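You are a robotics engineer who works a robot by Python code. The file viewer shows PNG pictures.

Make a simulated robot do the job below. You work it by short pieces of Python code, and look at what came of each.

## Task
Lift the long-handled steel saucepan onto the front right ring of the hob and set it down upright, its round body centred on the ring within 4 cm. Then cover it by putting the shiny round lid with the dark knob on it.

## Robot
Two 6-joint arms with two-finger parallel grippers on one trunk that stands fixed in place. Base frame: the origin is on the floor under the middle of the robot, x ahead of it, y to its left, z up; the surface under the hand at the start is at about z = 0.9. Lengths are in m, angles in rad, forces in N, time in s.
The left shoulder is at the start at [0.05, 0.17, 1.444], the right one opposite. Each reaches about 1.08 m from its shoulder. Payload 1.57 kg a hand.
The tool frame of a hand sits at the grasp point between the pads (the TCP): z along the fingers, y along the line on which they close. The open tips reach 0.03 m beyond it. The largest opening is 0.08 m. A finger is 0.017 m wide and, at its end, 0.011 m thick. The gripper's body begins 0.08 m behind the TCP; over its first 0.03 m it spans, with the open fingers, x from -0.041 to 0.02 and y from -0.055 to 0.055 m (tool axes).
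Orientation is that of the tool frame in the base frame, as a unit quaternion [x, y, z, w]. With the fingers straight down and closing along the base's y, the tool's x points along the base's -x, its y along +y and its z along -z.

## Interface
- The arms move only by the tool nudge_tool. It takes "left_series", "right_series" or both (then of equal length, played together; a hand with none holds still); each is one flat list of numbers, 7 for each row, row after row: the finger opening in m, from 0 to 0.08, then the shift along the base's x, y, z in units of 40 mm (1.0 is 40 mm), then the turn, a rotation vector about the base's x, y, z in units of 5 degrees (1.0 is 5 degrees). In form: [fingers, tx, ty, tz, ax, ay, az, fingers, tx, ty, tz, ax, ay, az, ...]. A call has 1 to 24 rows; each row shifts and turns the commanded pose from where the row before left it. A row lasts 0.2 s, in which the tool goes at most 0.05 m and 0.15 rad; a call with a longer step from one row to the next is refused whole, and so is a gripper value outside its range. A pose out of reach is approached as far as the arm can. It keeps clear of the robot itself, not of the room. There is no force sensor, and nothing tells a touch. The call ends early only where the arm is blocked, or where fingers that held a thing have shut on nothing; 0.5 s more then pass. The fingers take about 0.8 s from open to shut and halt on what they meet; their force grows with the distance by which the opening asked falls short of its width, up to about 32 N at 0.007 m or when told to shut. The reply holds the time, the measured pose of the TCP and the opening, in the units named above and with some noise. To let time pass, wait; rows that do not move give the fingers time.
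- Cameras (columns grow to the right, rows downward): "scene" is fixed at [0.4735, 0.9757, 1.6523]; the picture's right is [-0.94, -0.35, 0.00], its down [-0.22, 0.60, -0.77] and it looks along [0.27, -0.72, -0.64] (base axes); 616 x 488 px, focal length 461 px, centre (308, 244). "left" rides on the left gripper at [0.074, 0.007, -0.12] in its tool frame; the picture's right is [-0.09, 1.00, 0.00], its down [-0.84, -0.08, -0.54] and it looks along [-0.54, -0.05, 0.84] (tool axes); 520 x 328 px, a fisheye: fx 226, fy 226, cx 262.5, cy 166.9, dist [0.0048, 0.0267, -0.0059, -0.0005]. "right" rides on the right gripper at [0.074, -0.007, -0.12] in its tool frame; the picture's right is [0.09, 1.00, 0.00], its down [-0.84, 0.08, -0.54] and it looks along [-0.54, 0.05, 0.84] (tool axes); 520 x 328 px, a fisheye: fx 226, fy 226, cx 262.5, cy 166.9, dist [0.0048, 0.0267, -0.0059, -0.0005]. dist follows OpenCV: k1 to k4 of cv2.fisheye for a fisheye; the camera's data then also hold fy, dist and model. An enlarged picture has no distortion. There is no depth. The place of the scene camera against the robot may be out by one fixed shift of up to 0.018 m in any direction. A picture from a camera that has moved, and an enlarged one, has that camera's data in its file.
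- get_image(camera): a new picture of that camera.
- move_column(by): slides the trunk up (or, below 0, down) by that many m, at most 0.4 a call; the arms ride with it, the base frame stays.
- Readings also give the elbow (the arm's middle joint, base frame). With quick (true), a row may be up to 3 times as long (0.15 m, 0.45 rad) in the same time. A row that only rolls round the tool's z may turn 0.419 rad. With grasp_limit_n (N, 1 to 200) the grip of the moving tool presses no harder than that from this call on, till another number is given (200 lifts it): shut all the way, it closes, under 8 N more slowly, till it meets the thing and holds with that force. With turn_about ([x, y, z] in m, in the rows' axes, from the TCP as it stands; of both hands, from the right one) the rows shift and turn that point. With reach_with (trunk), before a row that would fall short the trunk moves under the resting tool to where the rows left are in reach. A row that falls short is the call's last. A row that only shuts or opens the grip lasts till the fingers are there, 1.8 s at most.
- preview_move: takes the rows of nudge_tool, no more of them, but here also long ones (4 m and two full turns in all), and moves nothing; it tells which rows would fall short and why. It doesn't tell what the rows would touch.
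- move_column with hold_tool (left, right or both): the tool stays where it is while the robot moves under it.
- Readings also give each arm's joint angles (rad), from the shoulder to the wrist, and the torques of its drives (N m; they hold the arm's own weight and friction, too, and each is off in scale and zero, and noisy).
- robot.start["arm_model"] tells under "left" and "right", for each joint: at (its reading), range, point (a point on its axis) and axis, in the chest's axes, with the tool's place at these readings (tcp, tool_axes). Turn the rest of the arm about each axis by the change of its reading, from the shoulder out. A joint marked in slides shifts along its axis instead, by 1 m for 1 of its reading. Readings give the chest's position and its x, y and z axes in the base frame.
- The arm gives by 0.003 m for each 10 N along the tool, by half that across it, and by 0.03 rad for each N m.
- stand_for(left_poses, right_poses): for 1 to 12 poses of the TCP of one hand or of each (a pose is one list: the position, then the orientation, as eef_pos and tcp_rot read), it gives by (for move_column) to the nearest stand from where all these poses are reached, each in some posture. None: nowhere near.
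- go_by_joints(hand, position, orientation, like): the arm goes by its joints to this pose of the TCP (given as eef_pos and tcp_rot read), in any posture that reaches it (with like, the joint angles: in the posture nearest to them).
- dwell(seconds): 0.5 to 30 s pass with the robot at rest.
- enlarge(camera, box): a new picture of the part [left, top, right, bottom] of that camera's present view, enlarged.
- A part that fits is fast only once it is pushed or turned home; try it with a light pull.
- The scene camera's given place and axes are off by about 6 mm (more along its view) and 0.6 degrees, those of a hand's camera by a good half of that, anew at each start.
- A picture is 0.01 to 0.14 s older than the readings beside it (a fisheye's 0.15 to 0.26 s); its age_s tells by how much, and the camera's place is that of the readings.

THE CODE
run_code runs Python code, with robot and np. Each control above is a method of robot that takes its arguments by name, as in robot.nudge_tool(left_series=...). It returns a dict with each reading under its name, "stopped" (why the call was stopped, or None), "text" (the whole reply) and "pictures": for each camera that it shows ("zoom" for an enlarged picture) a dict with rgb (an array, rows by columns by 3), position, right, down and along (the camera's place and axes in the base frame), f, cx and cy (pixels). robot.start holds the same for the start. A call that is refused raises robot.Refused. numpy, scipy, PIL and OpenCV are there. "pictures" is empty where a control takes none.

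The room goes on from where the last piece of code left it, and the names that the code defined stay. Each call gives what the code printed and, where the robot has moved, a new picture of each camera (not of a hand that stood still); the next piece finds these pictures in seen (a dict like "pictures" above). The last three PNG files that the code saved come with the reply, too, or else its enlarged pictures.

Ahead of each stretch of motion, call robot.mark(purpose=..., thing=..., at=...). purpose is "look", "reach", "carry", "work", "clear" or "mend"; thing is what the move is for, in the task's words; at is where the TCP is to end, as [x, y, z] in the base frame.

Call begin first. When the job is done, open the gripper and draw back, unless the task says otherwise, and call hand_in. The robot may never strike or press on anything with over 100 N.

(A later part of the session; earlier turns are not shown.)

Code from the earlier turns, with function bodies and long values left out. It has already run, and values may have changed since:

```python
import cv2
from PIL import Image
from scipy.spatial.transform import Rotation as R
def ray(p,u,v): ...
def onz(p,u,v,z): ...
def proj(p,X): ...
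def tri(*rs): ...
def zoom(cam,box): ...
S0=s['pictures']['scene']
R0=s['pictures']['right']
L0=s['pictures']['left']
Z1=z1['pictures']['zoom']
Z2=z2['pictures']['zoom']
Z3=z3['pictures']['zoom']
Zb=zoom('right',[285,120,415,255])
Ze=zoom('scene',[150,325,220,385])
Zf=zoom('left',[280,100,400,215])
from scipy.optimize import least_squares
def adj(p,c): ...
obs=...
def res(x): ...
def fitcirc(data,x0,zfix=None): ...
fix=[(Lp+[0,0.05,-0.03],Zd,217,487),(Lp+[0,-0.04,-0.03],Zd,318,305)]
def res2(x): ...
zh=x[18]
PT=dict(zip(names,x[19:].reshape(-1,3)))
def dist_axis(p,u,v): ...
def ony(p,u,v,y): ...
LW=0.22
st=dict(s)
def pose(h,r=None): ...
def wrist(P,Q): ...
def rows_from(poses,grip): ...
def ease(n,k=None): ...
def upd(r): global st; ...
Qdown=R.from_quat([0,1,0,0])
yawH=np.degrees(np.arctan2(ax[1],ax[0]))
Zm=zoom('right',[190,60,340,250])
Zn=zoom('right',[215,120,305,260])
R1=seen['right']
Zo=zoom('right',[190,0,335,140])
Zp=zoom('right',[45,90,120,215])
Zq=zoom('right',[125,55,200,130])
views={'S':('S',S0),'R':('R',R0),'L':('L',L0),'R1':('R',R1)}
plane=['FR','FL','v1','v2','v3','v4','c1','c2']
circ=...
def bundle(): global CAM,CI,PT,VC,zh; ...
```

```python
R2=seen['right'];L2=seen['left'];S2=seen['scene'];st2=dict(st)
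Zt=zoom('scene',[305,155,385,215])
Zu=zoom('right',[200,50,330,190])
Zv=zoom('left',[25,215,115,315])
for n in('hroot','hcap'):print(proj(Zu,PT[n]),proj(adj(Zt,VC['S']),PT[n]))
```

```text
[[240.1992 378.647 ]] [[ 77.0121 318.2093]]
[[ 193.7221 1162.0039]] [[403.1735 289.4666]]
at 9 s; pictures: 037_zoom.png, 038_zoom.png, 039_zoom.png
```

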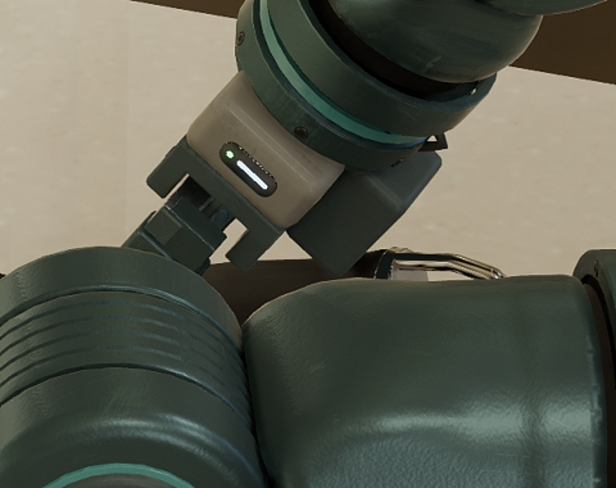

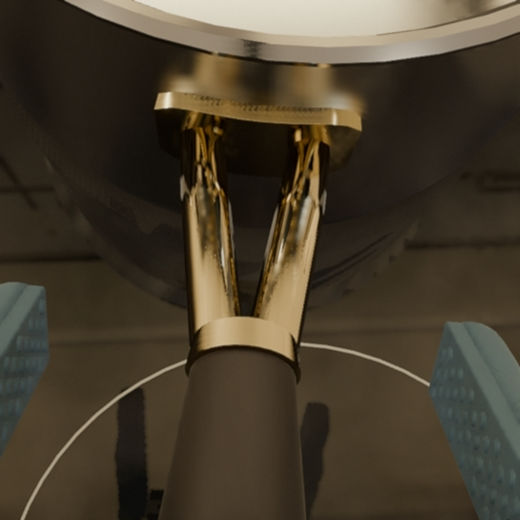

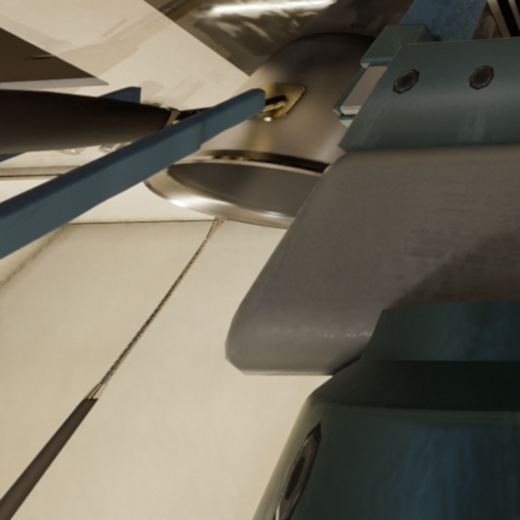

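```python
r=upd(robot.nudge_tool(right_series=[0,0,0,0,0,0,0]))
stg=dict(st)
Rg=robot.get_image(camera='right')['pictures']['right']
Zg0=zoom('scene',[180,90,420,280])
if 0.015<st['right_grip_width']<0.032:
    Pn,Qn=pose('right')
    dest=Pn+np.r_[PT['FR'][:2]-CI['rim'][:2],0]
    robot.mark(purpose='carry',thing='long-handled steel saucepan',at=[float(v) for v in dest])
    r=upd(robot.move_column(by=0.07))
    Zw=zoom('scene',[180,90,420,280])
```

```text
time_s: 9.8
left_eef_pos: [0.6648, 0.4236, 0.9921]
left_tcp_rot: [-0.001, 1.0, 0.0, -0.001]
left_grip_width: 0.08
left_joint angles: [0.391, 0.0, 0.117, 0.145, 0.0, -1.573, -0.391]
left_joint torques: [0.3, 0.14, -0.36, -0.28, 0.0, 0.04, 0.01]
left_elbow: [0.5697, 0.3849, 1.2106]
right_eef_pos: [0.7676, 0.1158, 1.0283]
right_tcp_rot: [0.955, -0.06, 0.292, 0.018]
right_grip_width: 0.022
right_joint angles: [-0.469, 0.0, 0.12, 0.147, -0.361, -1.087, -2.457]
right_joint torques: [0.05, -0.09, -0.4, -0.4, -0.1, 0.4, 0.07]
right_elbow: [0.5559, 0.0843, 1.2149]
right joints allow a turn about the tool's z of: [5.411, -0.524]
trunk travel left (down, up): [-0.718, 0.252]
chest position: [0.001, 0.0003, 1.2117]
chest axes: [[1.0, 0.0, -0.0012], [0.0, 1.0, -0.0008], [0.0012, 0.0008, 1.0]]
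time_s: 11.2
left_eef_pos: [0.6656, 0.4233, 1.0599]
left_tcp_rot: [-0.001, 1.0, -0.001, -0.002]
left_grip_width: 0.08
left_joint angles: [0.391, 0.0, 0.117, 0.145, 0.0, -1.571, -0.391]
left_joint torques: [0.53, 0.13, -0.55, -0.5, -0.01, -0.02, -0.01]
left_elbow: [0.5684, 0.3808, 1.2829]
right_eef_pos: [0.7676, 0.1173, 1.0962]
right_tcp_rot: [0.957, -0.059, 0.285, 0.019]
right_grip_width: 0.022
right_joint angles: [-0.469, 0.0, 0.12, 0.147, -0.353, -1.1, -2.463]
right_joint torques: [-0.1, -0.08, -1.06, -0.91, -2.35, 3.46, 0.01]
right_elbow: [0.5565, 0.0859, 1.2836]
trunk travel left (down, up): [-0.788, 0.182]
chest position: [0.0041, 0.0017, 1.281]
chest axes: [[1.0, 0.0, -0.0028], [0.0, 1.0, -0.001], [0.0028, 0.001, 1.0]]
at 11 s; pictures: scene, right, left, 042_zoom.png, 044_zoom.png
```

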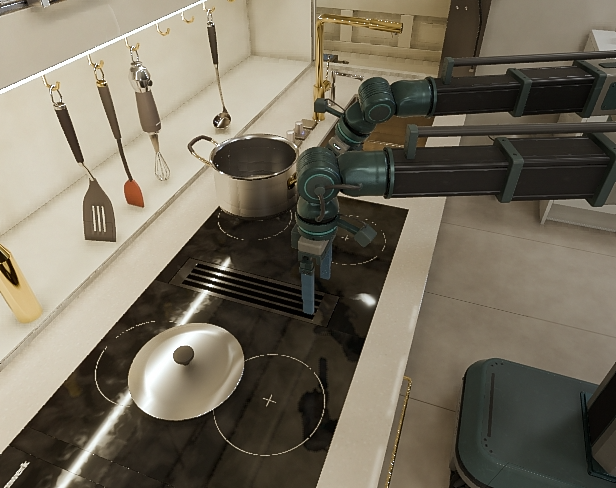

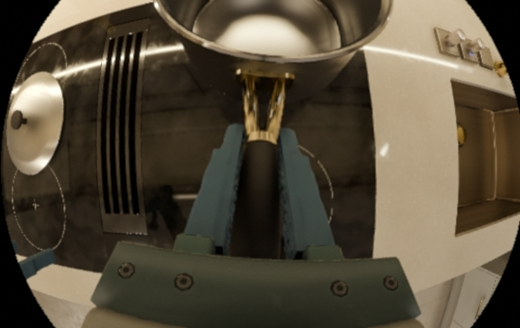

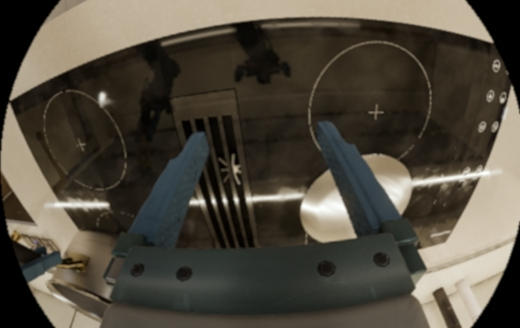

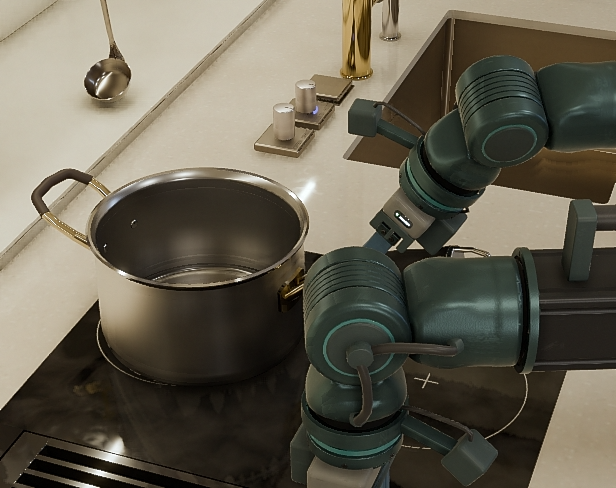

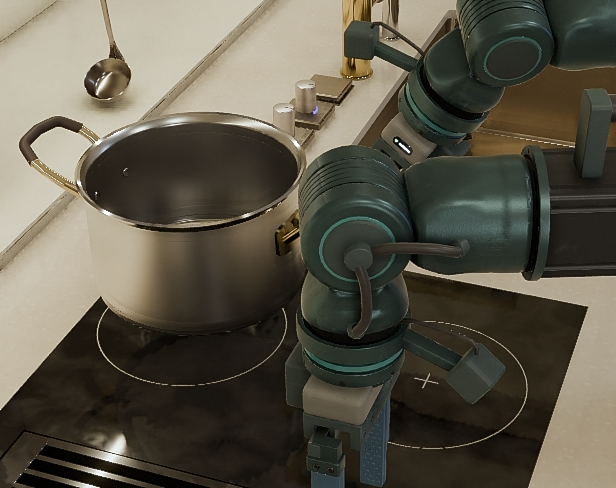

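```python
Pa,Qa=pose('right',stg)
rimC=np.r_[CI['rim'][:2],CI['rim'][3]]
loc=Qa.inv().apply(rimC-Pa);upl=Qa.inv().apply([0,0,1])
def pan_now():
    P,Q=pose('right');u=Q.apply(upl);c=P+Q.apply(loc);return c,c-u*(rimC[2]-zh),u
print(pan_now())
P0,Q0=pose('right');wz=wrist(P0,Q0)[2]
dq=(Qa*Q0.inv()).as_rotvec()
poses=[]
for t in ease(12):
    Q=R.from_rotvec(dq*t)*Q0;P=P0+(dest-P0)*t;P[2]=wz+LW*Q.apply([0,0,1])[2];poses.append((P,Q))
rows2=rows_from(poses,0)
pv=robot.preview_move(right_series=rows2)['text'];print(pv,poses[-1][0])
if pv.startswith('every'):
    r=upd(robot.nudge_tool(right_series=rows2))
    print(pan_now())
    Zx=zoom('left',[20,60,150,230])
```

```text
(array([0.9373, 0.0984, 1.096 ]), array([0.9354, 0.0982, 0.9691]), array([0.0147, 0.0016, 0.9999]))
every row is in reach [0.5283 0.12   1.0979]
time_s: 14.1
left_eef_pos: [0.6662, 0.4245, 1.0612]
left_tcp_rot: [-0.001, 1.0, -0.001, -0.002]
left_grip_width: 0.08
left_joint angles: [0.391, 0.0, 0.117, 0.145, 0.0, -1.571, -0.391]
left_joint torques: [0.12, 0.13, -0.04, -0.06, 0.0, 0.02, 0.0]
left_elbow: [0.5713, 0.3847, 1.2825]
right_eef_pos: [0.5296, 0.1221, 1.1003]
right_tcp_rot: [0.954, -0.059, 0.295, 0.015]
right_grip_width: 0.022
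right_joint angles: [-0.712, 0.0, 0.021, 0.045, -0.466, -1.176, -2.211]
right_joint torques: [0.28, -0.08, 0.06, 0.05, -3.12, 2.77, -0.03]
right_elbow: [0.3277, 0.0683, 1.2822]
right joints allow a turn about the tool's z of: [5.061, -0.698]
trunk travel left (down, up): [-0.788, 0.182]
chest position: [0.0028, 0.0005, 1.2815]
chest axes: [[1.0, 0.0, -0.0021], [0.0, 1.0, -0.001], [0.0021, 0.001, 1.0]]
(array([0.6993, 0.1036, 1.1036]), array([0.7002, 0.1042, 0.9767]), array([-0.0066, -0.0048,  1.    ]))
at 14 s; pictures: scene, right, 048_zoom.png
```

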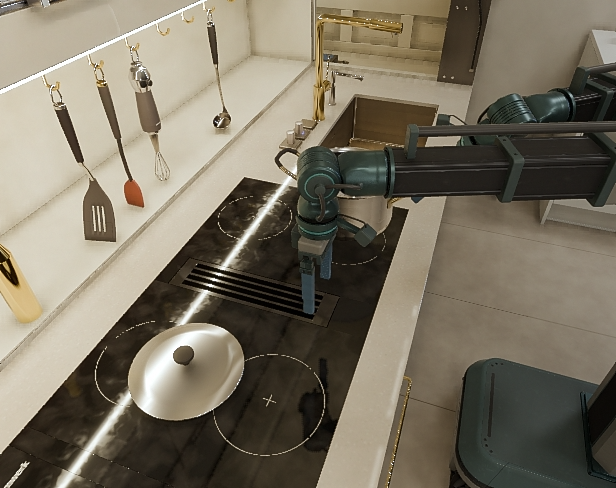

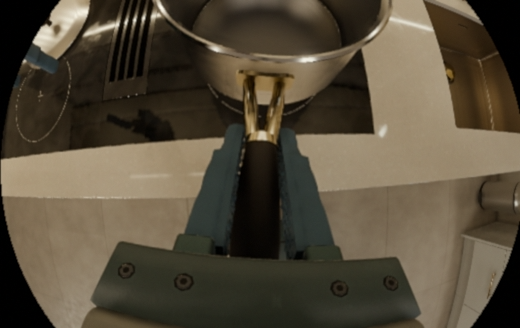

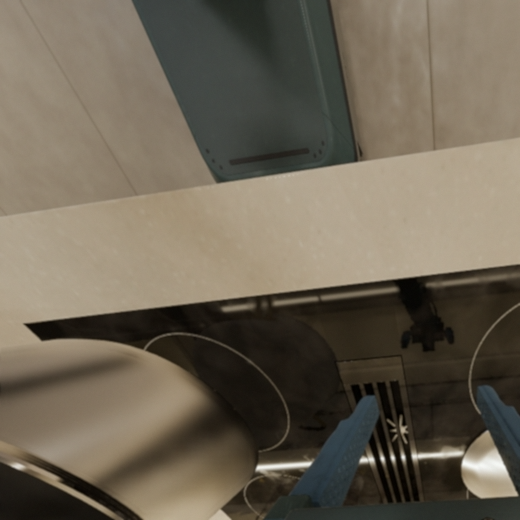

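```python
r=upd(robot.move_column(by=-0.0712))
print(pan_now())
Zx=zoom('left',[30,90,130,260])
```

```text
time_s: 15.5
left_eef_pos: [0.6633, 0.4245, 0.9881]
left_tcp_rot: [-0.001, 1.0, 0.0, -0.002]
left_grip_width: 0.08
left_joint angles: [0.391, 0.0, 0.117, 0.145, 0.0, -1.571, -0.391]
left_joint torques: [-0.04, 0.1, 0.4, 0.27, -0.01, -0.01, 0.02]
left_elbow: [0.5724, 0.3831, 1.2099]
right_eef_pos: [0.526, 0.1206, 1.03]
right_tcp_rot: [0.951, -0.061, 0.301, 0.016]
right_grip_width: 0.022
right_joint angles: [-0.719, 0.0, 0.019, 0.044, -0.483, -1.175, -2.194]
right_joint torques: [0.23, -0.08, 0.31, 0.35, -2.87, 2.26, 0.03]
right_elbow: [0.3255, 0.0718, 1.2097]
trunk travel left (down, up): [-0.717, 0.253]
chest position: [0.0028, 0.0016, 1.2102]
chest axes: [[1.0, 0.0, -0.0018], [0.0, 1.0, -0.0009], [0.0018, 0.0009, 1.0]]
(array([0.6956, 0.1013, 1.0355]), array([0.6981, 0.1017, 0.9087]), array([-0.0198, -0.0032,  0.9998]))
at 16 s; pictures: scene, right, left, 051_zoom.png
```

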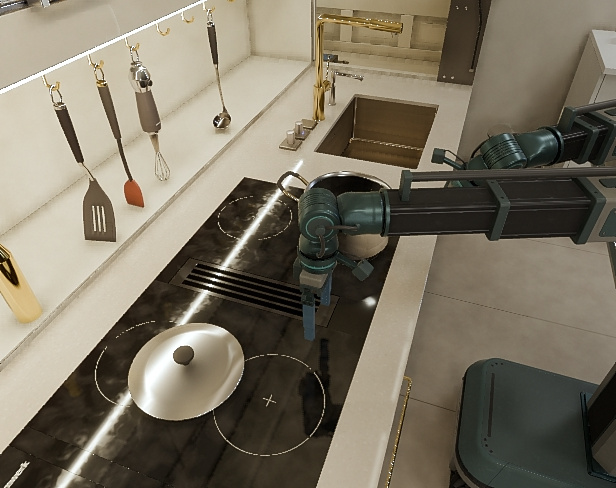

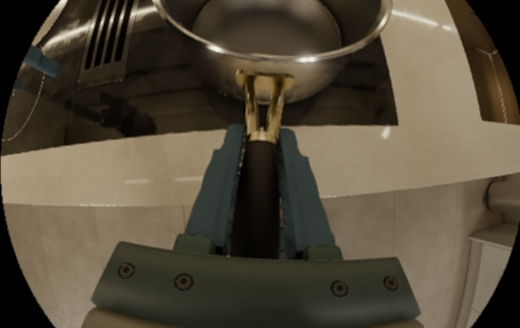

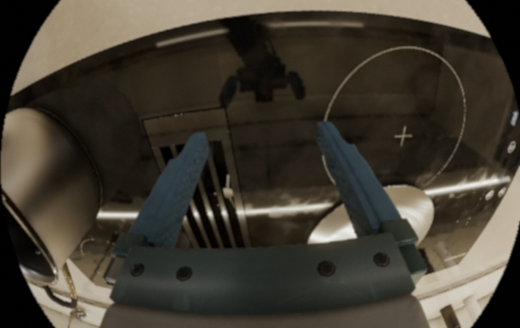

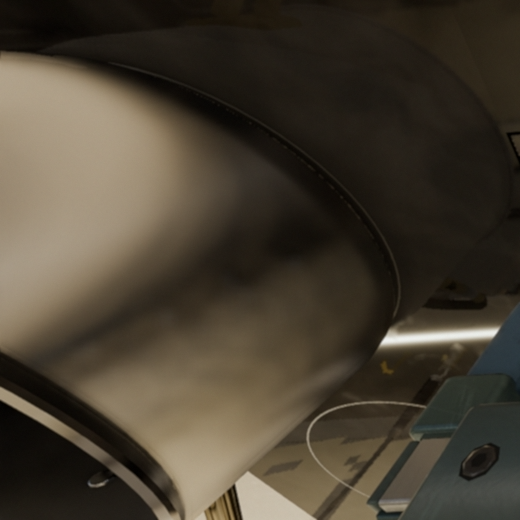

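```python
P0,Q0=pose('right');wz=wrist(P0,Q0)[2]
axp=R.from_euler('z',yawH,degrees=True).apply([0,1,0])
poses=[]
for t in ease(2):
    Q=R.from_rotvec(-np.radians(1.7)*t*axp)*Q0;P=P0+np.array([0.003,-0.0004,0])*t;P[2]=wz+LW*Q.apply([0,0,1])[2];poses.append((P,Q))
r=upd(robot.nudge_tool(right_series=rows_from(poses,0)))
print(pan_now())
```

```text
time_s: 16.2
left_eef_pos: [0.6632, 0.4246, 0.9885]
left_tcp_rot: [-0.001, 1.0, 0.0, -0.002]
left_grip_width: 0.08
left_joint angles: [0.391, 0.0, 0.117, 0.145, 0.0, -1.573, -0.391]
left_joint torques: [-0.53, 0.12, 0.23, 0.19, -0.01, -0.05, 0.03]
left_elbow: [0.5725, 0.3847, 1.2073]
right_eef_pos: [0.5264, 0.1202, 1.0301]
right_tcp_rot: [0.952, -0.061, 0.3, 0.015]
right_grip_width: 0.022
right_joint angles: [-0.716, 0.0, 0.019, 0.045, -0.478, -1.173, -2.199]
right_joint torques: [0.79, -0.09, 1.13, 1.15, -2.13, 1.6, 0.01]
right_elbow: [0.3252, 0.068, 1.2088]
right joints allow a turn about the tool's z of: [5.236, -0.698]
trunk travel left (down, up): [-0.717, 0.253]
chest position: [0.0028, 0.0014, 1.2084]
chest axes: [[1.0, 0.0, -0.0012], [0.0, 1.0, -0.0009], [0.0012, 0.0009, 1.0]]
(array([0.696 , 0.101 , 1.0352]), array([0.6982, 0.1017, 0.9083]), array([-0.0174, -0.0052,  0.9998]))
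at 16 s; pictures: scene
```

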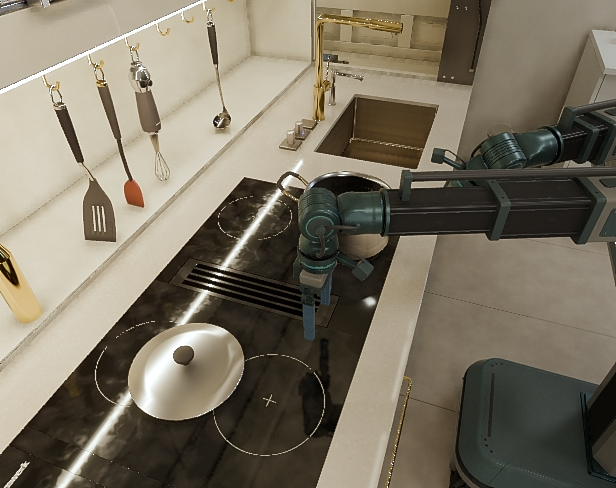

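```python
Zy=zoom('scene',[260,150,420,280])
Rn=robot.get_image(camera='right')['pictures']['right']
Zu2=zoom('right',[200,50,330,190])
def circle(c,r,z,n=90):
    t=np.linspace(0,2*np.pi,n,endpoint=False);return np.stack([c[0]+r*np.cos(t),c[1]+r*np.sin(t),np.full(n,z)],1)
def draw(p,sets,name,sc=1):
    im=cv2.resize(np.ascontiguousarray(p['rgb']),None,fx=sc,fy=sc,interpolation=cv2.INTER_CUBIC)
    for X,col in sets:
        for u,v in proj(p,X):
            if abs(u)<3000 and abs(v)<3000: cv2.circle(im,(int(round(u*sc)),int(round(v*sc))),1,col,-1)
    Image.fromarray(im).save(name)
hl=np.array([onz(adj(Z1,VC['S']),u,v,1.04) for u,v in[(40,138),(55,122),(73,112),(92,117)]])
draw(adj(Zy,VC['S']),[(circle(PT['FR'],0.108,1.0305),(255,0,0)),(circle(PT['FR'],0.1,zh),(0,255,0)),(hl+np.r_[PT['FR'][:2]-CI['rim'][:2],0],(0,255,255))],'a.png')
Image.fromarray(np.hstack([Zu['rgb'],Zu2['rgb']])).save('b.png')
Image.fromarray(np.vstack([Rg['rgb'],Rn['rgb']])).save('c.png')
```

```text
at 16 s; pictures: a.png, b.png, c.png
```

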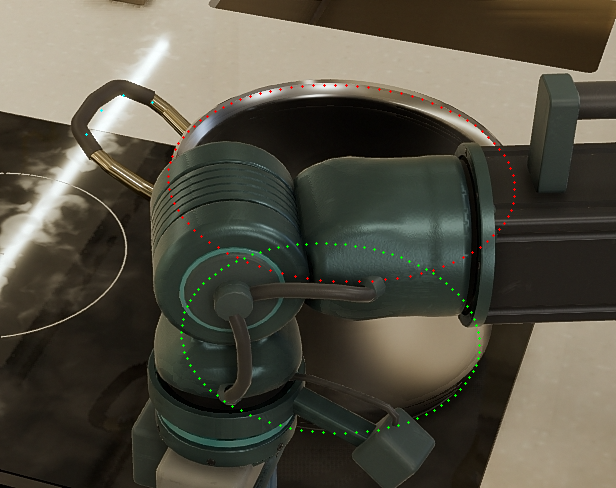

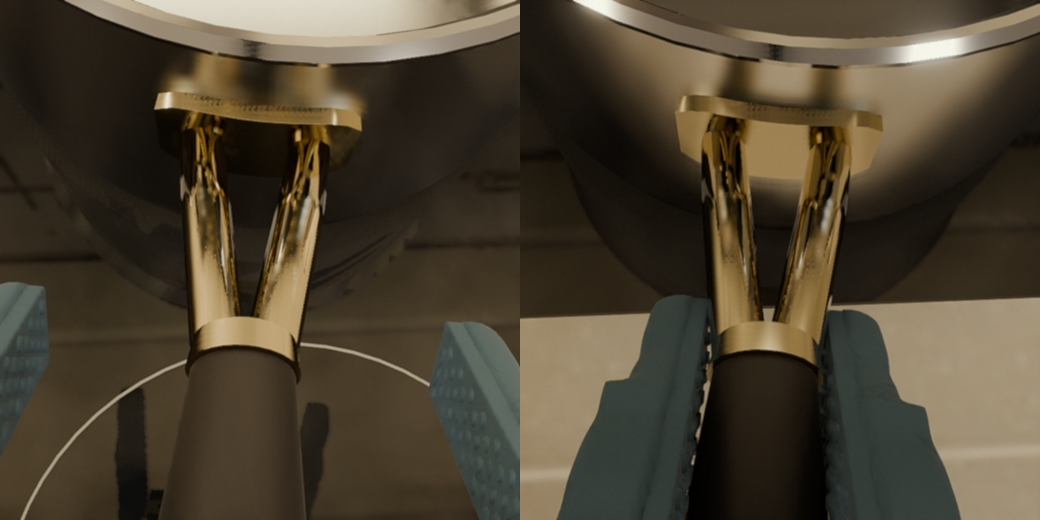

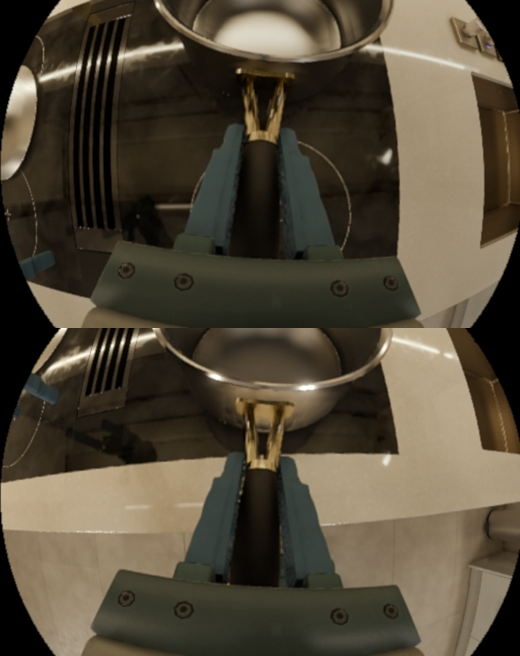

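```python
def line(h,xy,Q1,n,grip):
    P0,Q0=pose(h);wz=wrist(P0,Q0)[2];dq=np.zeros(3) if Q1 is None else (Q1*Q0.inv()).as_rotvec();ps=[]
    for t in ease(n):
        Q=R.from_rotvec(dq*t)*Q0;P=np.r_[P0[:2]+(np.array(xy)-P0[:2])*t,wz+LW*Q.apply([0,0,1])[2]];ps.append((P,Q))
    return rows_from(ps,grip)
robot.mark(purpose='clear',thing='long-handled steel saucepan',at=[0.59,-0.14,1.11])
r=upd(robot.nudge_tool(right_series=[0.06,0,0,0,0,0,0]))
r=upd(robot.move_column(by=0.08))
R3=robot.get_image(camera='right')['pictures']['right'];Zr3=zoom('right',[160,0,370,150])
rows=line('right',[0.59,-0.14],None,9,0.06)
pv=robot.preview_move(right_series=rows)['text'];print(pv)
Qk=R.from_euler('y',-10,degrees=True)*Qdown
Pk=np.r_[PT['knob'][:2],0.948]-0.015*Qk.apply([0,0,1]);print(Pk,Qk.apply([0,0,1]))
if pv.startswith('every') and st['right_grip_width']>0.05:
    r=upd(robot.nudge_tool(right_series=rows))
    rows=line('left',Pk[:2],Qk,9,0.08)
    pv=robot.preview_move(left_series=rows)['text'];print(pv)
    if pv.startswith('every'):
        robot.mark(purpose='reach',thing='shiny round lid with the dark knob',at=[float(v) for v in Pk])
        r=upd(robot.nudge_tool(left_series=rows))
        Zl3=zoom('left',[190,60,340,210])
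        Zs3=zoom('scene',[260,150,420,280])
```

```text
time_s: 17.2
left_eef_pos: [0.664, 0.4225, 0.9909]
left_tcp_rot: [-0.001, 1.0, 0.0, -0.001]
left_grip_width: 0.08
left_joint angles: [0.389, 0.0, 0.117, 0.145, 0.0, -1.573, -0.389]
left_joint torques: [0.04, 0.12, -0.38, -0.15, 0.0, 0.01, 0.01]
left_elbow: [0.5709, 0.3825, 1.2141]
right_eef_pos: [0.5319, 0.1196, 1.0261]
right_tcp_rot: [0.956, -0.061, 0.286, 0.015]
right_grip_width: 0.06
right_joint angles: [-0.7, 0.0, 0.023, 0.047, -0.447, -1.183, -2.225]
right_joint torques: [-0.29, -0.07, 0.28, -0.1, -0.26, 0.18, 0.04]
right_elbow: [0.3311, 0.0706, 1.2097]
right joints allow a turn about the tool's z of: [5.236, -0.698]
trunk travel left (down, up): [-0.717, 0.253]
chest position: [0.0005, 0.0012, 1.2117]
chest axes: [[1.0, 0.0, -0.0007], [0.0, 1.0, -0.0007], [0.0007, 0.0007, 1.0]]
time_s: 18.7
left_eef_pos: [0.6642, 0.4228, 1.0686]
left_tcp_rot: [-0.001, 1.0, 0.0, -0.001]
left_grip_width: 0.08
left_joint angles: [0.389, 0.0, 0.117, 0.147, 0.0, -1.573, -0.389]
left_joint torques: [0.26, 0.12, 0.08, -0.17, 0.01, 0.01, 0.0]
left_elbow: [0.5705, 0.3837, 1.2889]
right_eef_pos: [0.5315, 0.1205, 1.1073]
right_tcp_rot: [0.955, -0.061, 0.291, 0.015]
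right_grip_width: 0.06
right_joint angles: [-0.703, 0.0, 0.023, 0.047, -0.459, -1.18, -2.217]
right_joint torques: [-0.58, -0.1, -0.36, -0.26, -0.47, 0.35, 0.05]
right_elbow: [0.3302, 0.0671, 1.2912]
trunk travel left (down, up): [-0.797, 0.173]
chest position: [0.0015, -0.0001, 1.2915]
chest axes: [[1.0, 0.0, -0.0011], [0.0, 1.0, -0.0009], [0.0011, 0.0009, 1.0]]
every row is in reach
[0.8642 0.5769 0.9628] [ 0.1736  0.     -0.9848]
time_s: 21.1
left_eef_pos: [0.6642, 0.4224, 1.0688]
left_tcp_rot: [-0.001, 1.0, 0.0, -0.001]
left_grip_width: 0.08
left_joint angles: [0.391, 0.0, 0.117, 0.145, 0.0, -1.573, -0.389]
left_joint torques: [-0.1, 0.11, -0.26, -0.29, 0.0, 0.01, 0.01]
left_elbow: [0.5705, 0.3837, 1.2889]
right_eef_pos: [0.5891, -0.1407, 1.1069]
right_tcp_rot: [0.955, -0.061, 0.29, 0.015]
right_grip_width: 0.06
right_joint angles: [-0.103, 0.0, 0.003, 0.014, -0.145, -0.995, -2.868]
right_joint torques: [-0.04, -0.09, 0.17, 0.15, -0.18, 0.47, 0.06]
right_elbow: [0.3677, -0.1364, 1.2912]
right joints allow a turn about the tool's z of: [5.76, 0.0]
trunk travel left (down, up): [-0.797, 0.173]
chest position: [0.0016, 0.001, 1.2905]
chest axes: [[1.0, 0.0, -0.0012], [0.0, 1.0, -0.0004], [0.0012, 0.0004, 1.0]]
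every row is in reach
time_s: 23.5
left_eef_pos: [0.862, 0.5782, 1.073]
left_tcp_rot: [0.001, 0.996, 0.001, 0.09]
left_grip_width: 0.08
left_joint angles: [0.485, 0.0, 0.234, 0.237, 0.082, -1.407, -0.492]
left_joint torques: [-0.06, 0.11, -0.43, -0.31, 0.02, 0.26, 0.02]
left_elbow: [0.7321, 0.5265, 1.2917]
right_eef_pos: [0.5883, -0.1414, 1.1078]
right_tcp_rot: [0.954, -0.062, 0.292, 0.016]
right_grip_width: 0.06
right_joint angles: [-0.103, 0.0, 0.003, 0.014, -0.147, -0.993, -2.868]
right_joint torques: [-0.19, -0.09, 0.15, 0.23, -0.12, 0.52, 0.02]
right_elbow: [0.3645, -0.1388, 1.2928]
left joints allow a turn about the tool's z of: [0.0, 0.0]
trunk travel left (down, up): [-0.797, 0.173]
chest position: [0.0019, 0.0013, 1.2905]
chest axes: [[1.0, 0.0, -0.0014], [0.0, 1.0, -0.0007], [0.0014, 0.0007, 1.0]]
at 23 s; pictures: scene, right, left, 061_zoom.png, 066_zoom.png, 067_zoom.png
```

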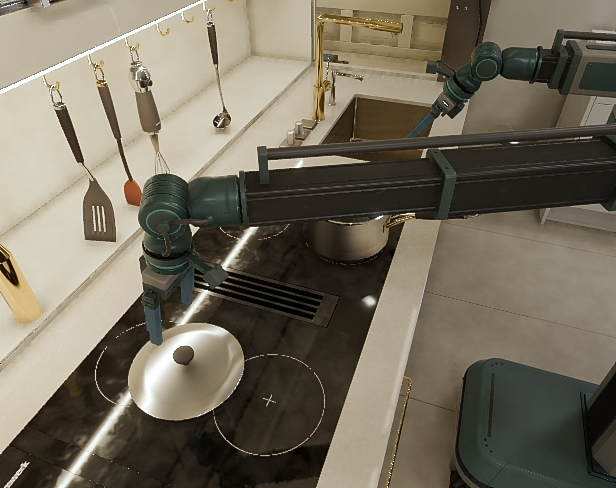

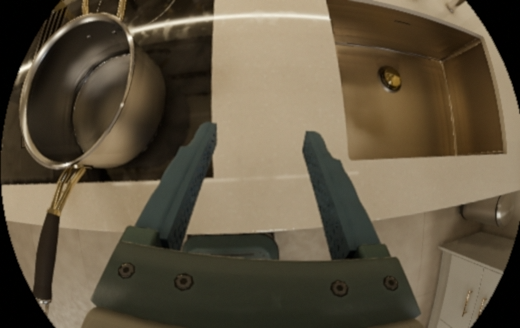

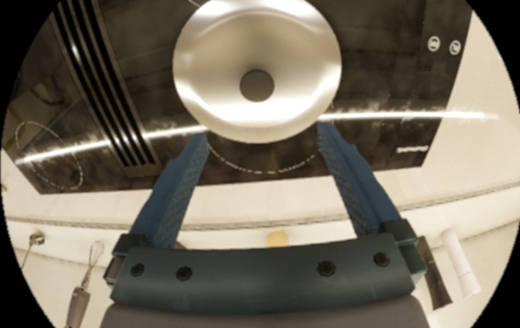

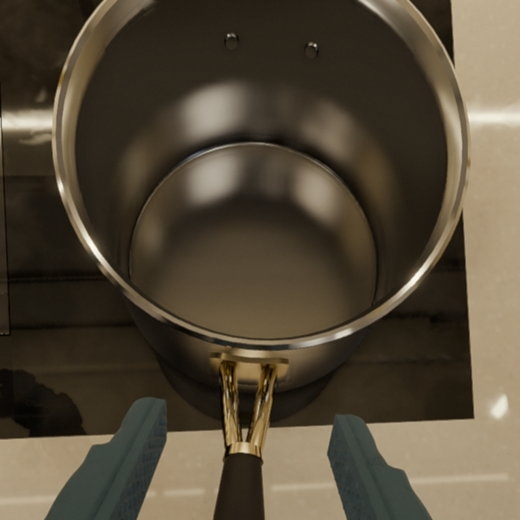

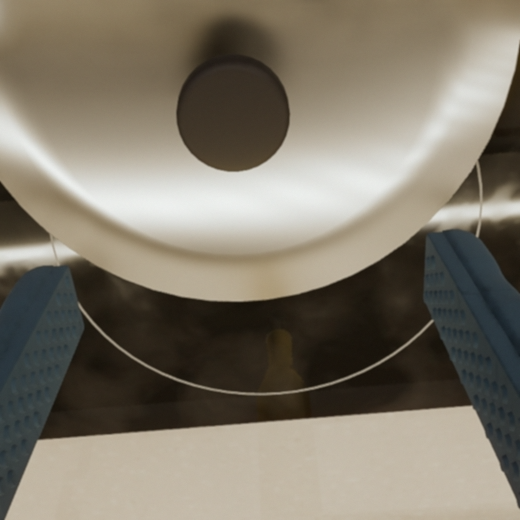

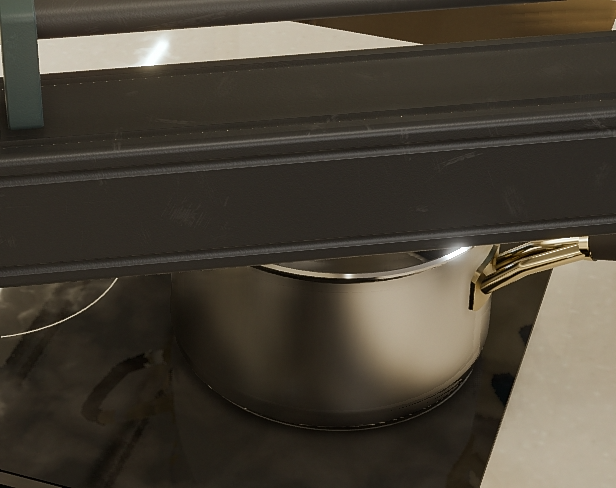

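```python
L4=seen['left'];R4=seen['right'];S4=seen['scene'];st4=dict(st)
def cal(p,c,base=None):
    b=base or p
    M=np.stack([b['right'],b['down'],b['along']],1);return adj(p,np.r_[M@CAM[c][:3],M@CAM[c][3:]])
print(Zl3['along'],L4['along'])
print('knob',tri(ray(cal(Zl3,'L'),233.5,116),ray(adj(Ze,VC['S']),294,233),ray(adj(Zp,VC['R1']),226,213)))
print('knob by left',onz(cal(Zl3,'L'),233.5,116,0.954),onz(Zl3,233.5,116,0.954))
print('stem foot',tri(ray(adj(Ze,VC['S']),317,315),ray(adj(Zp,VC['R1']),271,221)))
lp=[(173,62),(342,68),(258,143),(200,122),(318,120),(200,7),(310,5)]
print('lid',fitcirc([(cal(L4,'L'),lp),(cal(Zl3,'L'),[(0,196),(50,238),(150,288),(245,301),(350,278),(477,160),(519,42)])],[0.86,0.57,0.1],0.9135))
rp=[(53,140),(75,45),(470,150),(440,42),(260,350),(125,291),(75,228),(400,301),(447,240)]
print('rim',fitcirc([(cal(Zr3,'R'),rp)],[0.7,0.1,0.1],1.0305))
Zr4=zoom('right',[15,5,170,180])
draw(cal(Zr3,'R'),[(circle(PT['FR'],0.108,1.0305),(255,0,0))],'a.png')
draw(cal(Zr4,'R'),[(circle(PT['FR'],0.108,1.0305),(255,0,0))],'b.png')
draw(cal(L4,'L'),[(circle(CI['lid'],0.106,0.9135),(255,0,0)),(circle(PT['knob'],0.0185,0.954,30),(0,255,0))],'c.png',2)
```

```text
[ 0.6823 -0.0479 -0.7295] [ 0.6823 -0.0479 -0.7295]
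knob (array([0.8662, 0.5767, 0.9544]), [0.0008173560422224841, 0.0005306779170202245, 0.00029446993774987054])
knob by left [0.8655 0.5764 0.954 ] [0.8631 0.5756 0.954 ]
stem foot (array([0.8667, 0.5773, 0.9244]), [0.00019028798360834492, 0.00019028798360849056])
lid (array([0.867 , 0.5756, 0.1065]), np.float64(0.003426176743726625))
rim (array([0.7026, 0.1008, 0.1076]), np.float64(0.0008546573893605802))
at 23 s; pictures: a.png, b.png, c.png
```

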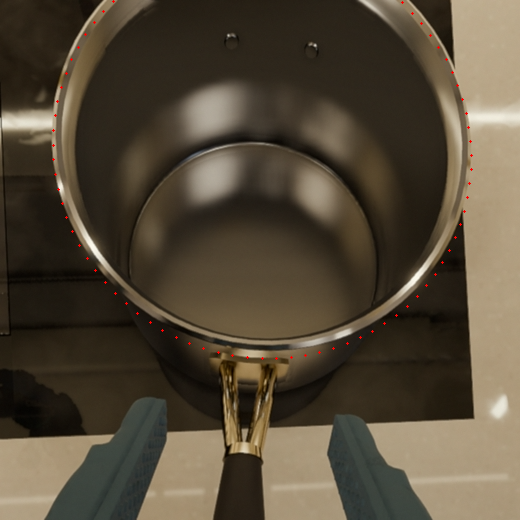

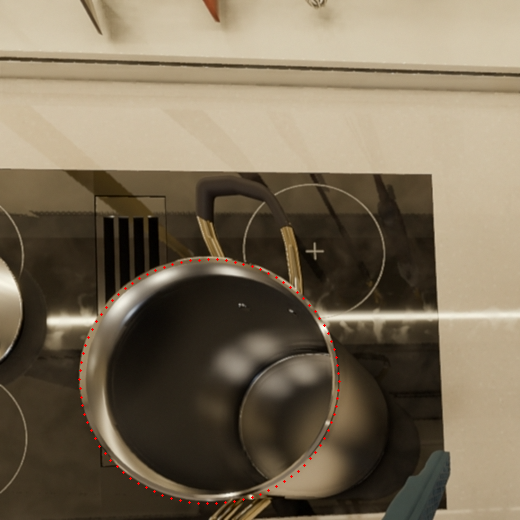

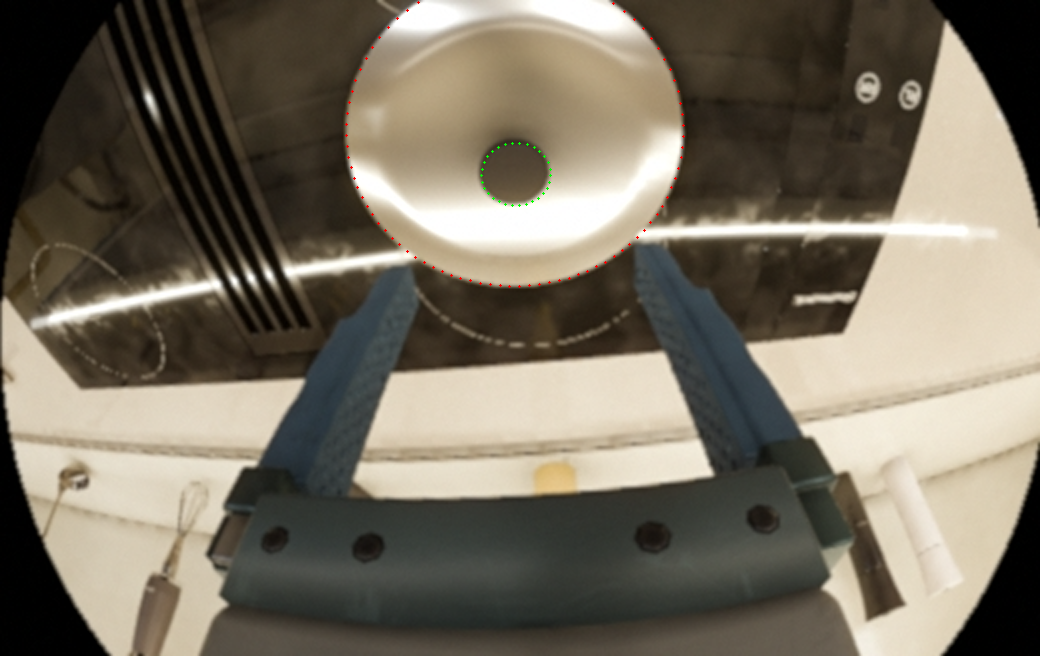

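```python
panC=np.array([0.7023,0.1008])
r=upd(robot.move_column(by=-0.111))
r=upd(robot.nudge_tool(left_series=[0,0,0,0,0,0,0]))
stk=dict(st);Lk=robot.get_image(camera='left')['pictures']['left']
Zk0=zoom('scene',[100,290,280,440])
if 0.028<st['left_grip_width']<0.045:
    Pn,Qn=pose('left')
    destL=Pn+np.r_[panC-[0.8663,0.577],0.118]
    robot.mark(purpose='carry',thing='shiny round lid with the dark knob',at=[float(v) for v in destL])
    r=upd(robot.move_column(by=0.152))
    Zk1=zoom('scene',[60,250,270,420])
    Lk1=robot.get_image(camera='left')['pictures']['left']
    Image.fromarray(np.vstack([Lk['rgb'],Lk1['rgb']])).save('a.png')
    Image.fromarray(Zk0['rgb']).save('b.png');Image.fromarray(Zk1['rgb']).save('c.png')
```

```text
time_s: 25.2
left_eef_pos: [0.8637, 0.5779, 0.9627]
left_tcp_rot: [0.001, 0.996, 0.001, 0.09]
left_grip_width: 0.08
left_joint angles: [0.483, 0.0, 0.234, 0.237, 0.082, -1.407, -0.492]
left_joint torques: [-0.31, 0.13, 0.45, 0.16, 0.03, 0.1, 0.02]
left_elbow: [0.7359, 0.5292, 1.1762]
right_eef_pos: [0.5898, -0.1402, 0.9972]
right_tcp_rot: [0.954, -0.061, 0.292, 0.016]
right_grip_width: 0.06
right_joint angles: [-0.105, 0.0, 0.003, 0.014, -0.148, -0.993, -2.866]
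right_joint torques: [0.37, -0.1, 0.18, 0.29, -0.03, 0.47, -0.03]
right_elbow: [0.3645, -0.1378, 1.1828]
trunk travel left (down, up): [-0.686, 0.284]
chest position: [0.0027, 0.0012, 1.1793]
chest axes: [[1.0, 0.0, -0.0013], [0.0, 1.0, -0.0006], [0.0013, 0.0006, 1.0]]
time_s: 26.4
left_eef_pos: [0.8633, 0.5782, 0.9625]
left_tcp_rot: [0.0, 0.996, 0.0, 0.088]
left_grip_width: 0.0367
left_joint angles: [0.485, 0.0, 0.234, 0.237, 0.082, -1.41, -0.492]
left_joint torques: [0.28, 0.12, 0.5, 0.81, 0.01, 0.23, 0.02]
left_elbow: [0.7359, 0.5292, 1.1762]
right_eef_pos: [0.5898, -0.1402, 0.9971]
right_tcp_rot: [0.954, -0.062, 0.292, 0.016]
right_grip_width: 0.06
right_joint angles: [-0.103, 0.0, 0.003, 0.014, -0.147, -0.993, -2.866]
right_joint torques: [-0.13, -0.09, 0.25, -0.03, -0.1, 0.56, 0.01]
right_elbow: [0.3645, -0.1378, 1.1828]
left joints allow a turn about the tool's z of: [2.443, -3.491]
trunk travel left (down, up): [-0.686, 0.284]
chest position: [0.0027, 0.0011, 1.1793]
chest axes: [[1.0, 0.0, -0.0013], [0.0, 1.0, -0.0006], [0.0013, 0.0006, 1.0]]
time_s: 28.7
left_eef_pos: [0.8619, 0.5789, 1.1133]
left_tcp_rot: [0.0, 0.996, 0.0, 0.087]
left_grip_width: 0.0367
left_joint angles: [0.485, 0.0, 0.236, 0.237, 0.082, -1.412, -0.492]
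left_joint torques: [0.38, 0.13, -0.72, -0.42, 0.13, 0.38, -0.01]
left_elbow: [0.7331, 0.5313, 1.3362]
right_eef_pos: [0.5884, -0.14, 1.1498]
right_tcp_rot: [0.955, -0.06, 0.29, 0.015]
right_grip_width: 0.06
right_joint angles: [-0.101, 0.0, 0.003, 0.014, -0.145, -0.995, -2.869]
right_joint torques: [-0.21, -0.09, -0.21, -0.32, -0.18, 0.6, 0.05]
right_elbow: [0.3642, -0.1354, 1.3367]
trunk travel left (down, up): [-0.838, 0.132]
chest position: [0.0019, 0.0004, 1.333]
chest axes: [[1.0, 0.0, -0.0018], [0.0, 1.0, -0.0009], [0.0018, 0.0009, 1.0]]
at 29 s; pictures: scene, right, left, a.png, b.png, c.png
```

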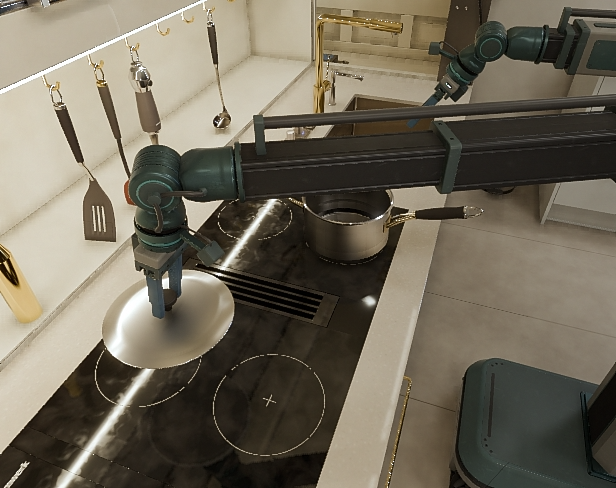

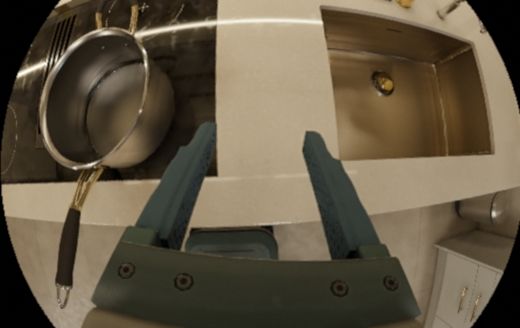

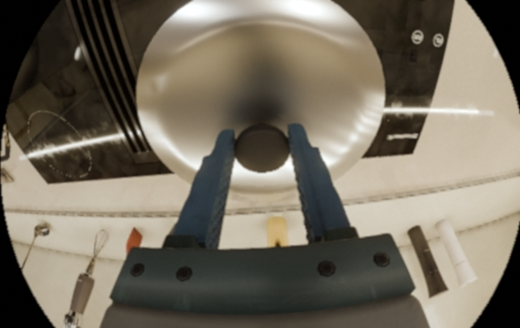

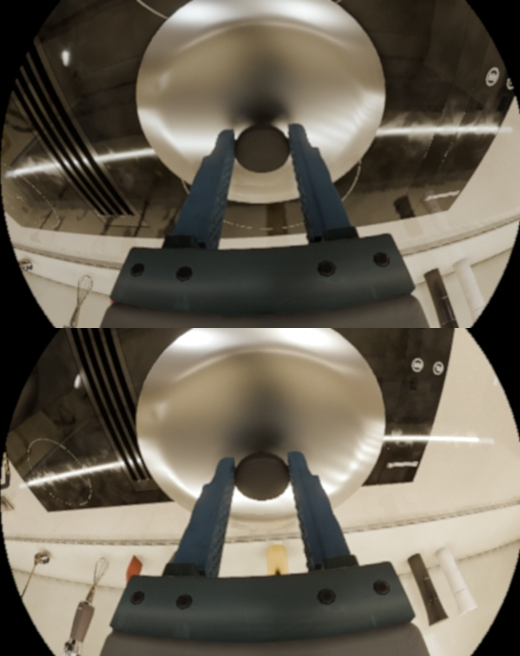

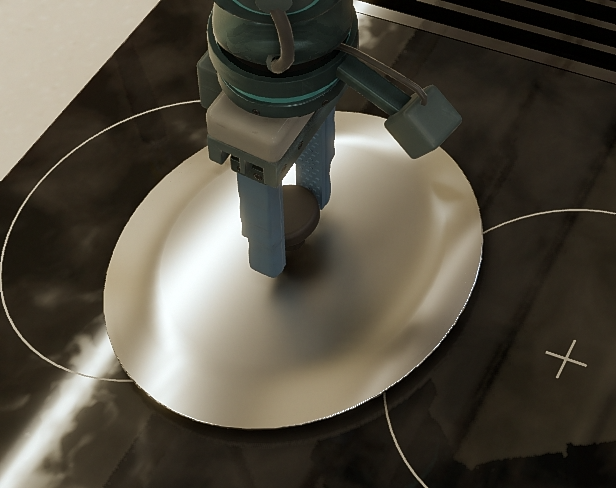

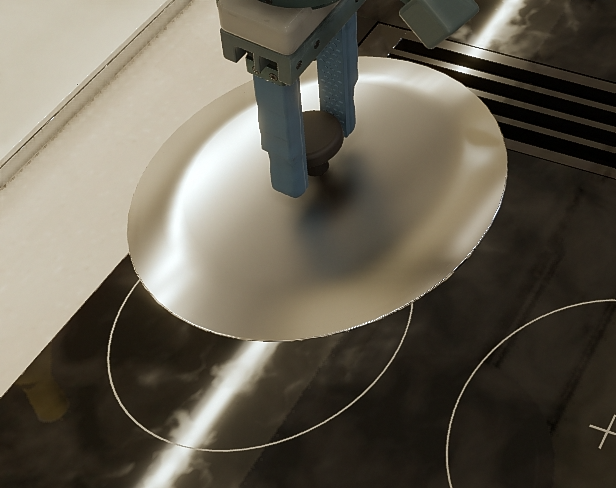

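```python
from scipy.ndimage import map_coordinates,gaussian_filter
def circ3(c,n,r,N=72):
    n=np.array(n)/np.linalg.norm(n);e1=np.cross([0,1,0],n);e1/=np.linalg.norm(e1);e2=np.cross(n,e1)
    t=np.linspace(0,2*np.pi,N,endpoint=False);return np.array(c)+r*(np.outer(np.cos(t),e1)+np.outer(np.sin(t),e2))
def fit3(data,x0,rad):
    rs=[ray(p,u,v) for p,pts in data for u,v in pts]
    O=np.array([q[0] for q in rs]);D=np.array([q[1] for q in rs])
    def f(x):
        n=np.array([x[3],x[4],1]);t=((x[:3]-O)@n)/(D@n)
        return np.linalg.norm(O+D*t[:,None]-x[:3],axis=1)-rad
    so=least_squares(f,x0,loss='cauchy',f_scale=0.0008);return so.x,np.median(np.abs(so.fun))
def edges(p,x,rad,w=5,thr=6):
    g=gaussian_filter(p['rgb'].astype(float).mean(2),0.7);U=proj(p,circ3(x[:3],[x[3],x[4],1],rad));out=[]
    for i in range(len(U)):
        t=U[(i+1)%len(U)]-U[i-1];nn=np.array([t[1],-t[0]])/np.linalg.norm(t)
        if nn@(U[i]-U.mean(0))<0:nn=-nn
        ss=np.arange(-w,w+.01,.25);P=U[i]+ss[:,None]*nn
        if P.min()<1 or P[:,0].max()>g.shape[1]-2 or P[:,1].max()>g.shape[0]-2:continue
        d=-np.gradient(map_coordinates(g,[P[:,1],P[:,0]],order=3))*4;k=d.argmax()
        if d[k]>thr and 0<k<len(ss)-1:out.append(tuple(P[k]))
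    return out
xa=np.array([0.8665,0.577,0.9135,0,0])
ps=[cal(Lk,'L'),adj(Zk0,VC['S'])]
for w in(6,4):xa,e=fit3([(p,edges(p,xa,0.1062,w)) for p in ps],xa,0.1062)
print('at grasp',xa,e)
ps=[cal(Lk1,'L'),adj(Zk1,VC['S'])]
xb,e=fit3([(ps[0],[(136,95),(386,90),(262,193),(190,2),(335,2),(180,174),(360,159)]),(ps[1],[(128,232),(507,165),(270,341),(380,56),(180,128),(412,303),(140,280),(470,90)])],[0.86,0.577,1.065,0.1,0],0.1062)
for w in(5,4):xb,e=fit3([(p,edges(p,xb,0.1062,w)) for p in ps],xb,0.1062)
print('now',xb,e,np.degrees(np.arctan(xb[3:])))
draw(ps[0],[(circ3(xb[:3],[xb[3],xb[4],1],0.1062),(255,0,0))],'a.png',2)
draw(ps[1],[(circ3(xb[:3],[xb[3],xb[4],1],0.1062),(255,0,0))],'b.png')
Zs5=zoom('scene',[280,170,420,275]);Zr5=zoom('right',[30,15,170,180])
draw(adj(Zs5,VC['S']),[(circle(panC,0.108,1.0305),(255,0,0))],'c.png')
```

```text
at grasp [0.8665 0.5792 0.9137 0.0108 0.0169] 0.00036662030328757367
now [0.868  0.5798 1.0655 0.0131 0.0121] 0.00044431344611652046 [0.7479 0.6915]
at 29 s; pictures: a.png, b.png, c.png
```

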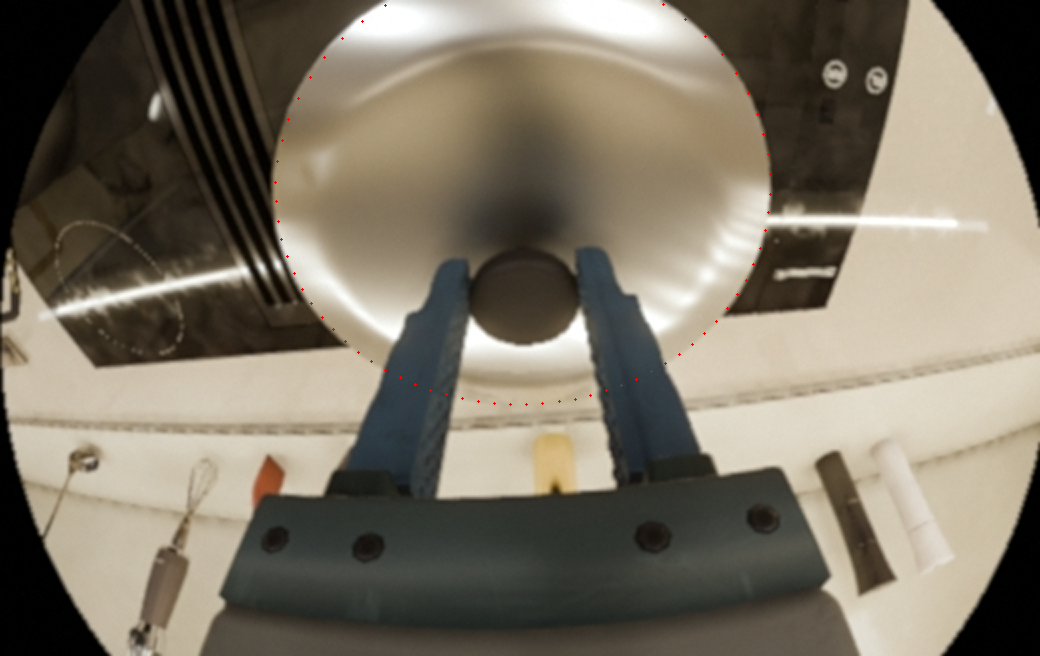

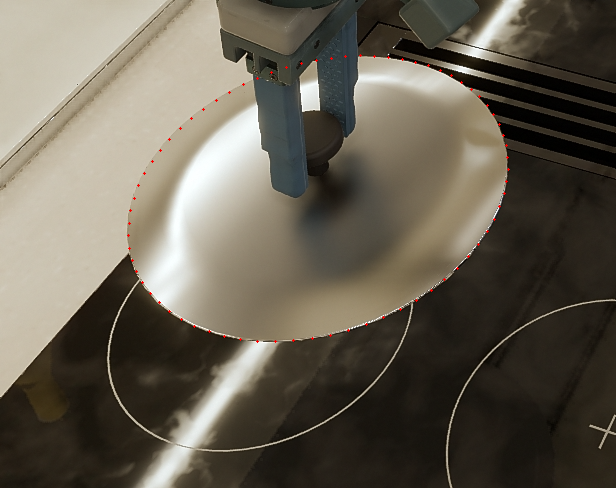

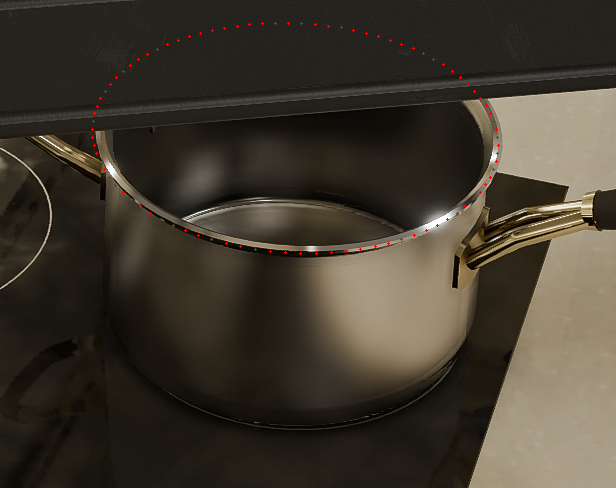

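```python
rows=line('left',[0.6975,0.0995],None,17,0)
pv=robot.preview_move(left_series=rows)['text'];print(pv)
if pv.startswith('every'):
    r=upd(robot.nudge_tool(left_series=rows))
    Zs6=zoom('scene',[275,135,435,275]);Zr6=zoom('right',[20,40,150,170])
    Pn,Qn=pose('left');x0=np.r_[Pn+[0.004,0.001,-0.0485],0,0]
    ps=[adj(Zs6,VC['S']),cal(Zr6,'R')]
    for p,n in zip(ps,'ab'):
        draw(p,[(circle(panC,0.108,1.0305),(255,0,0)),(circle(x0,0.1062,x0[2]),(0,255,0))],n+'.png',2)
```

```text
every row is in reach
time_s: 32.5
left_eef_pos: [0.6964, 0.0978, 1.1146]
left_tcp_rot: [0.0, 0.996, 0.001, 0.088]
left_grip_width: 0.0367
left_joint angles: [-0.12, 0.0, 0.105, 0.106, -0.024, -1.393, 0.12]
left_joint torques: [0.0, 0.08, 0.33, 0.32, 0.02, 0.31, 0.01]
left_elbow: [0.5594, 0.1081, 1.3346]
right_eef_pos: [0.5886, -0.1403, 1.1499]
right_tcp_rot: [0.955, -0.061, 0.289, 0.015]
right_grip_width: 0.06
right_joint angles: [-0.103, 0.0, 0.003, 0.014, -0.145, -0.997, -2.866]
right_joint torques: [0.02, -0.09, 0.01, 0.0, -0.08, 0.56, 0.01]
right_elbow: [0.3655, -0.1339, 1.3349]
left joints allow a turn about the tool's z of: [3.142, -2.793]
trunk travel left (down, up): [-0.838, 0.132]
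chest position: [0.0015, 0.0008, 1.3329]
chest axes: [[1.0, 0.0, -0.0014], [0.0, 1.0, 0.0], [0.0014, 0.0, 1.0]]
at 32 s; pictures: scene, left, a.png, b.png
```

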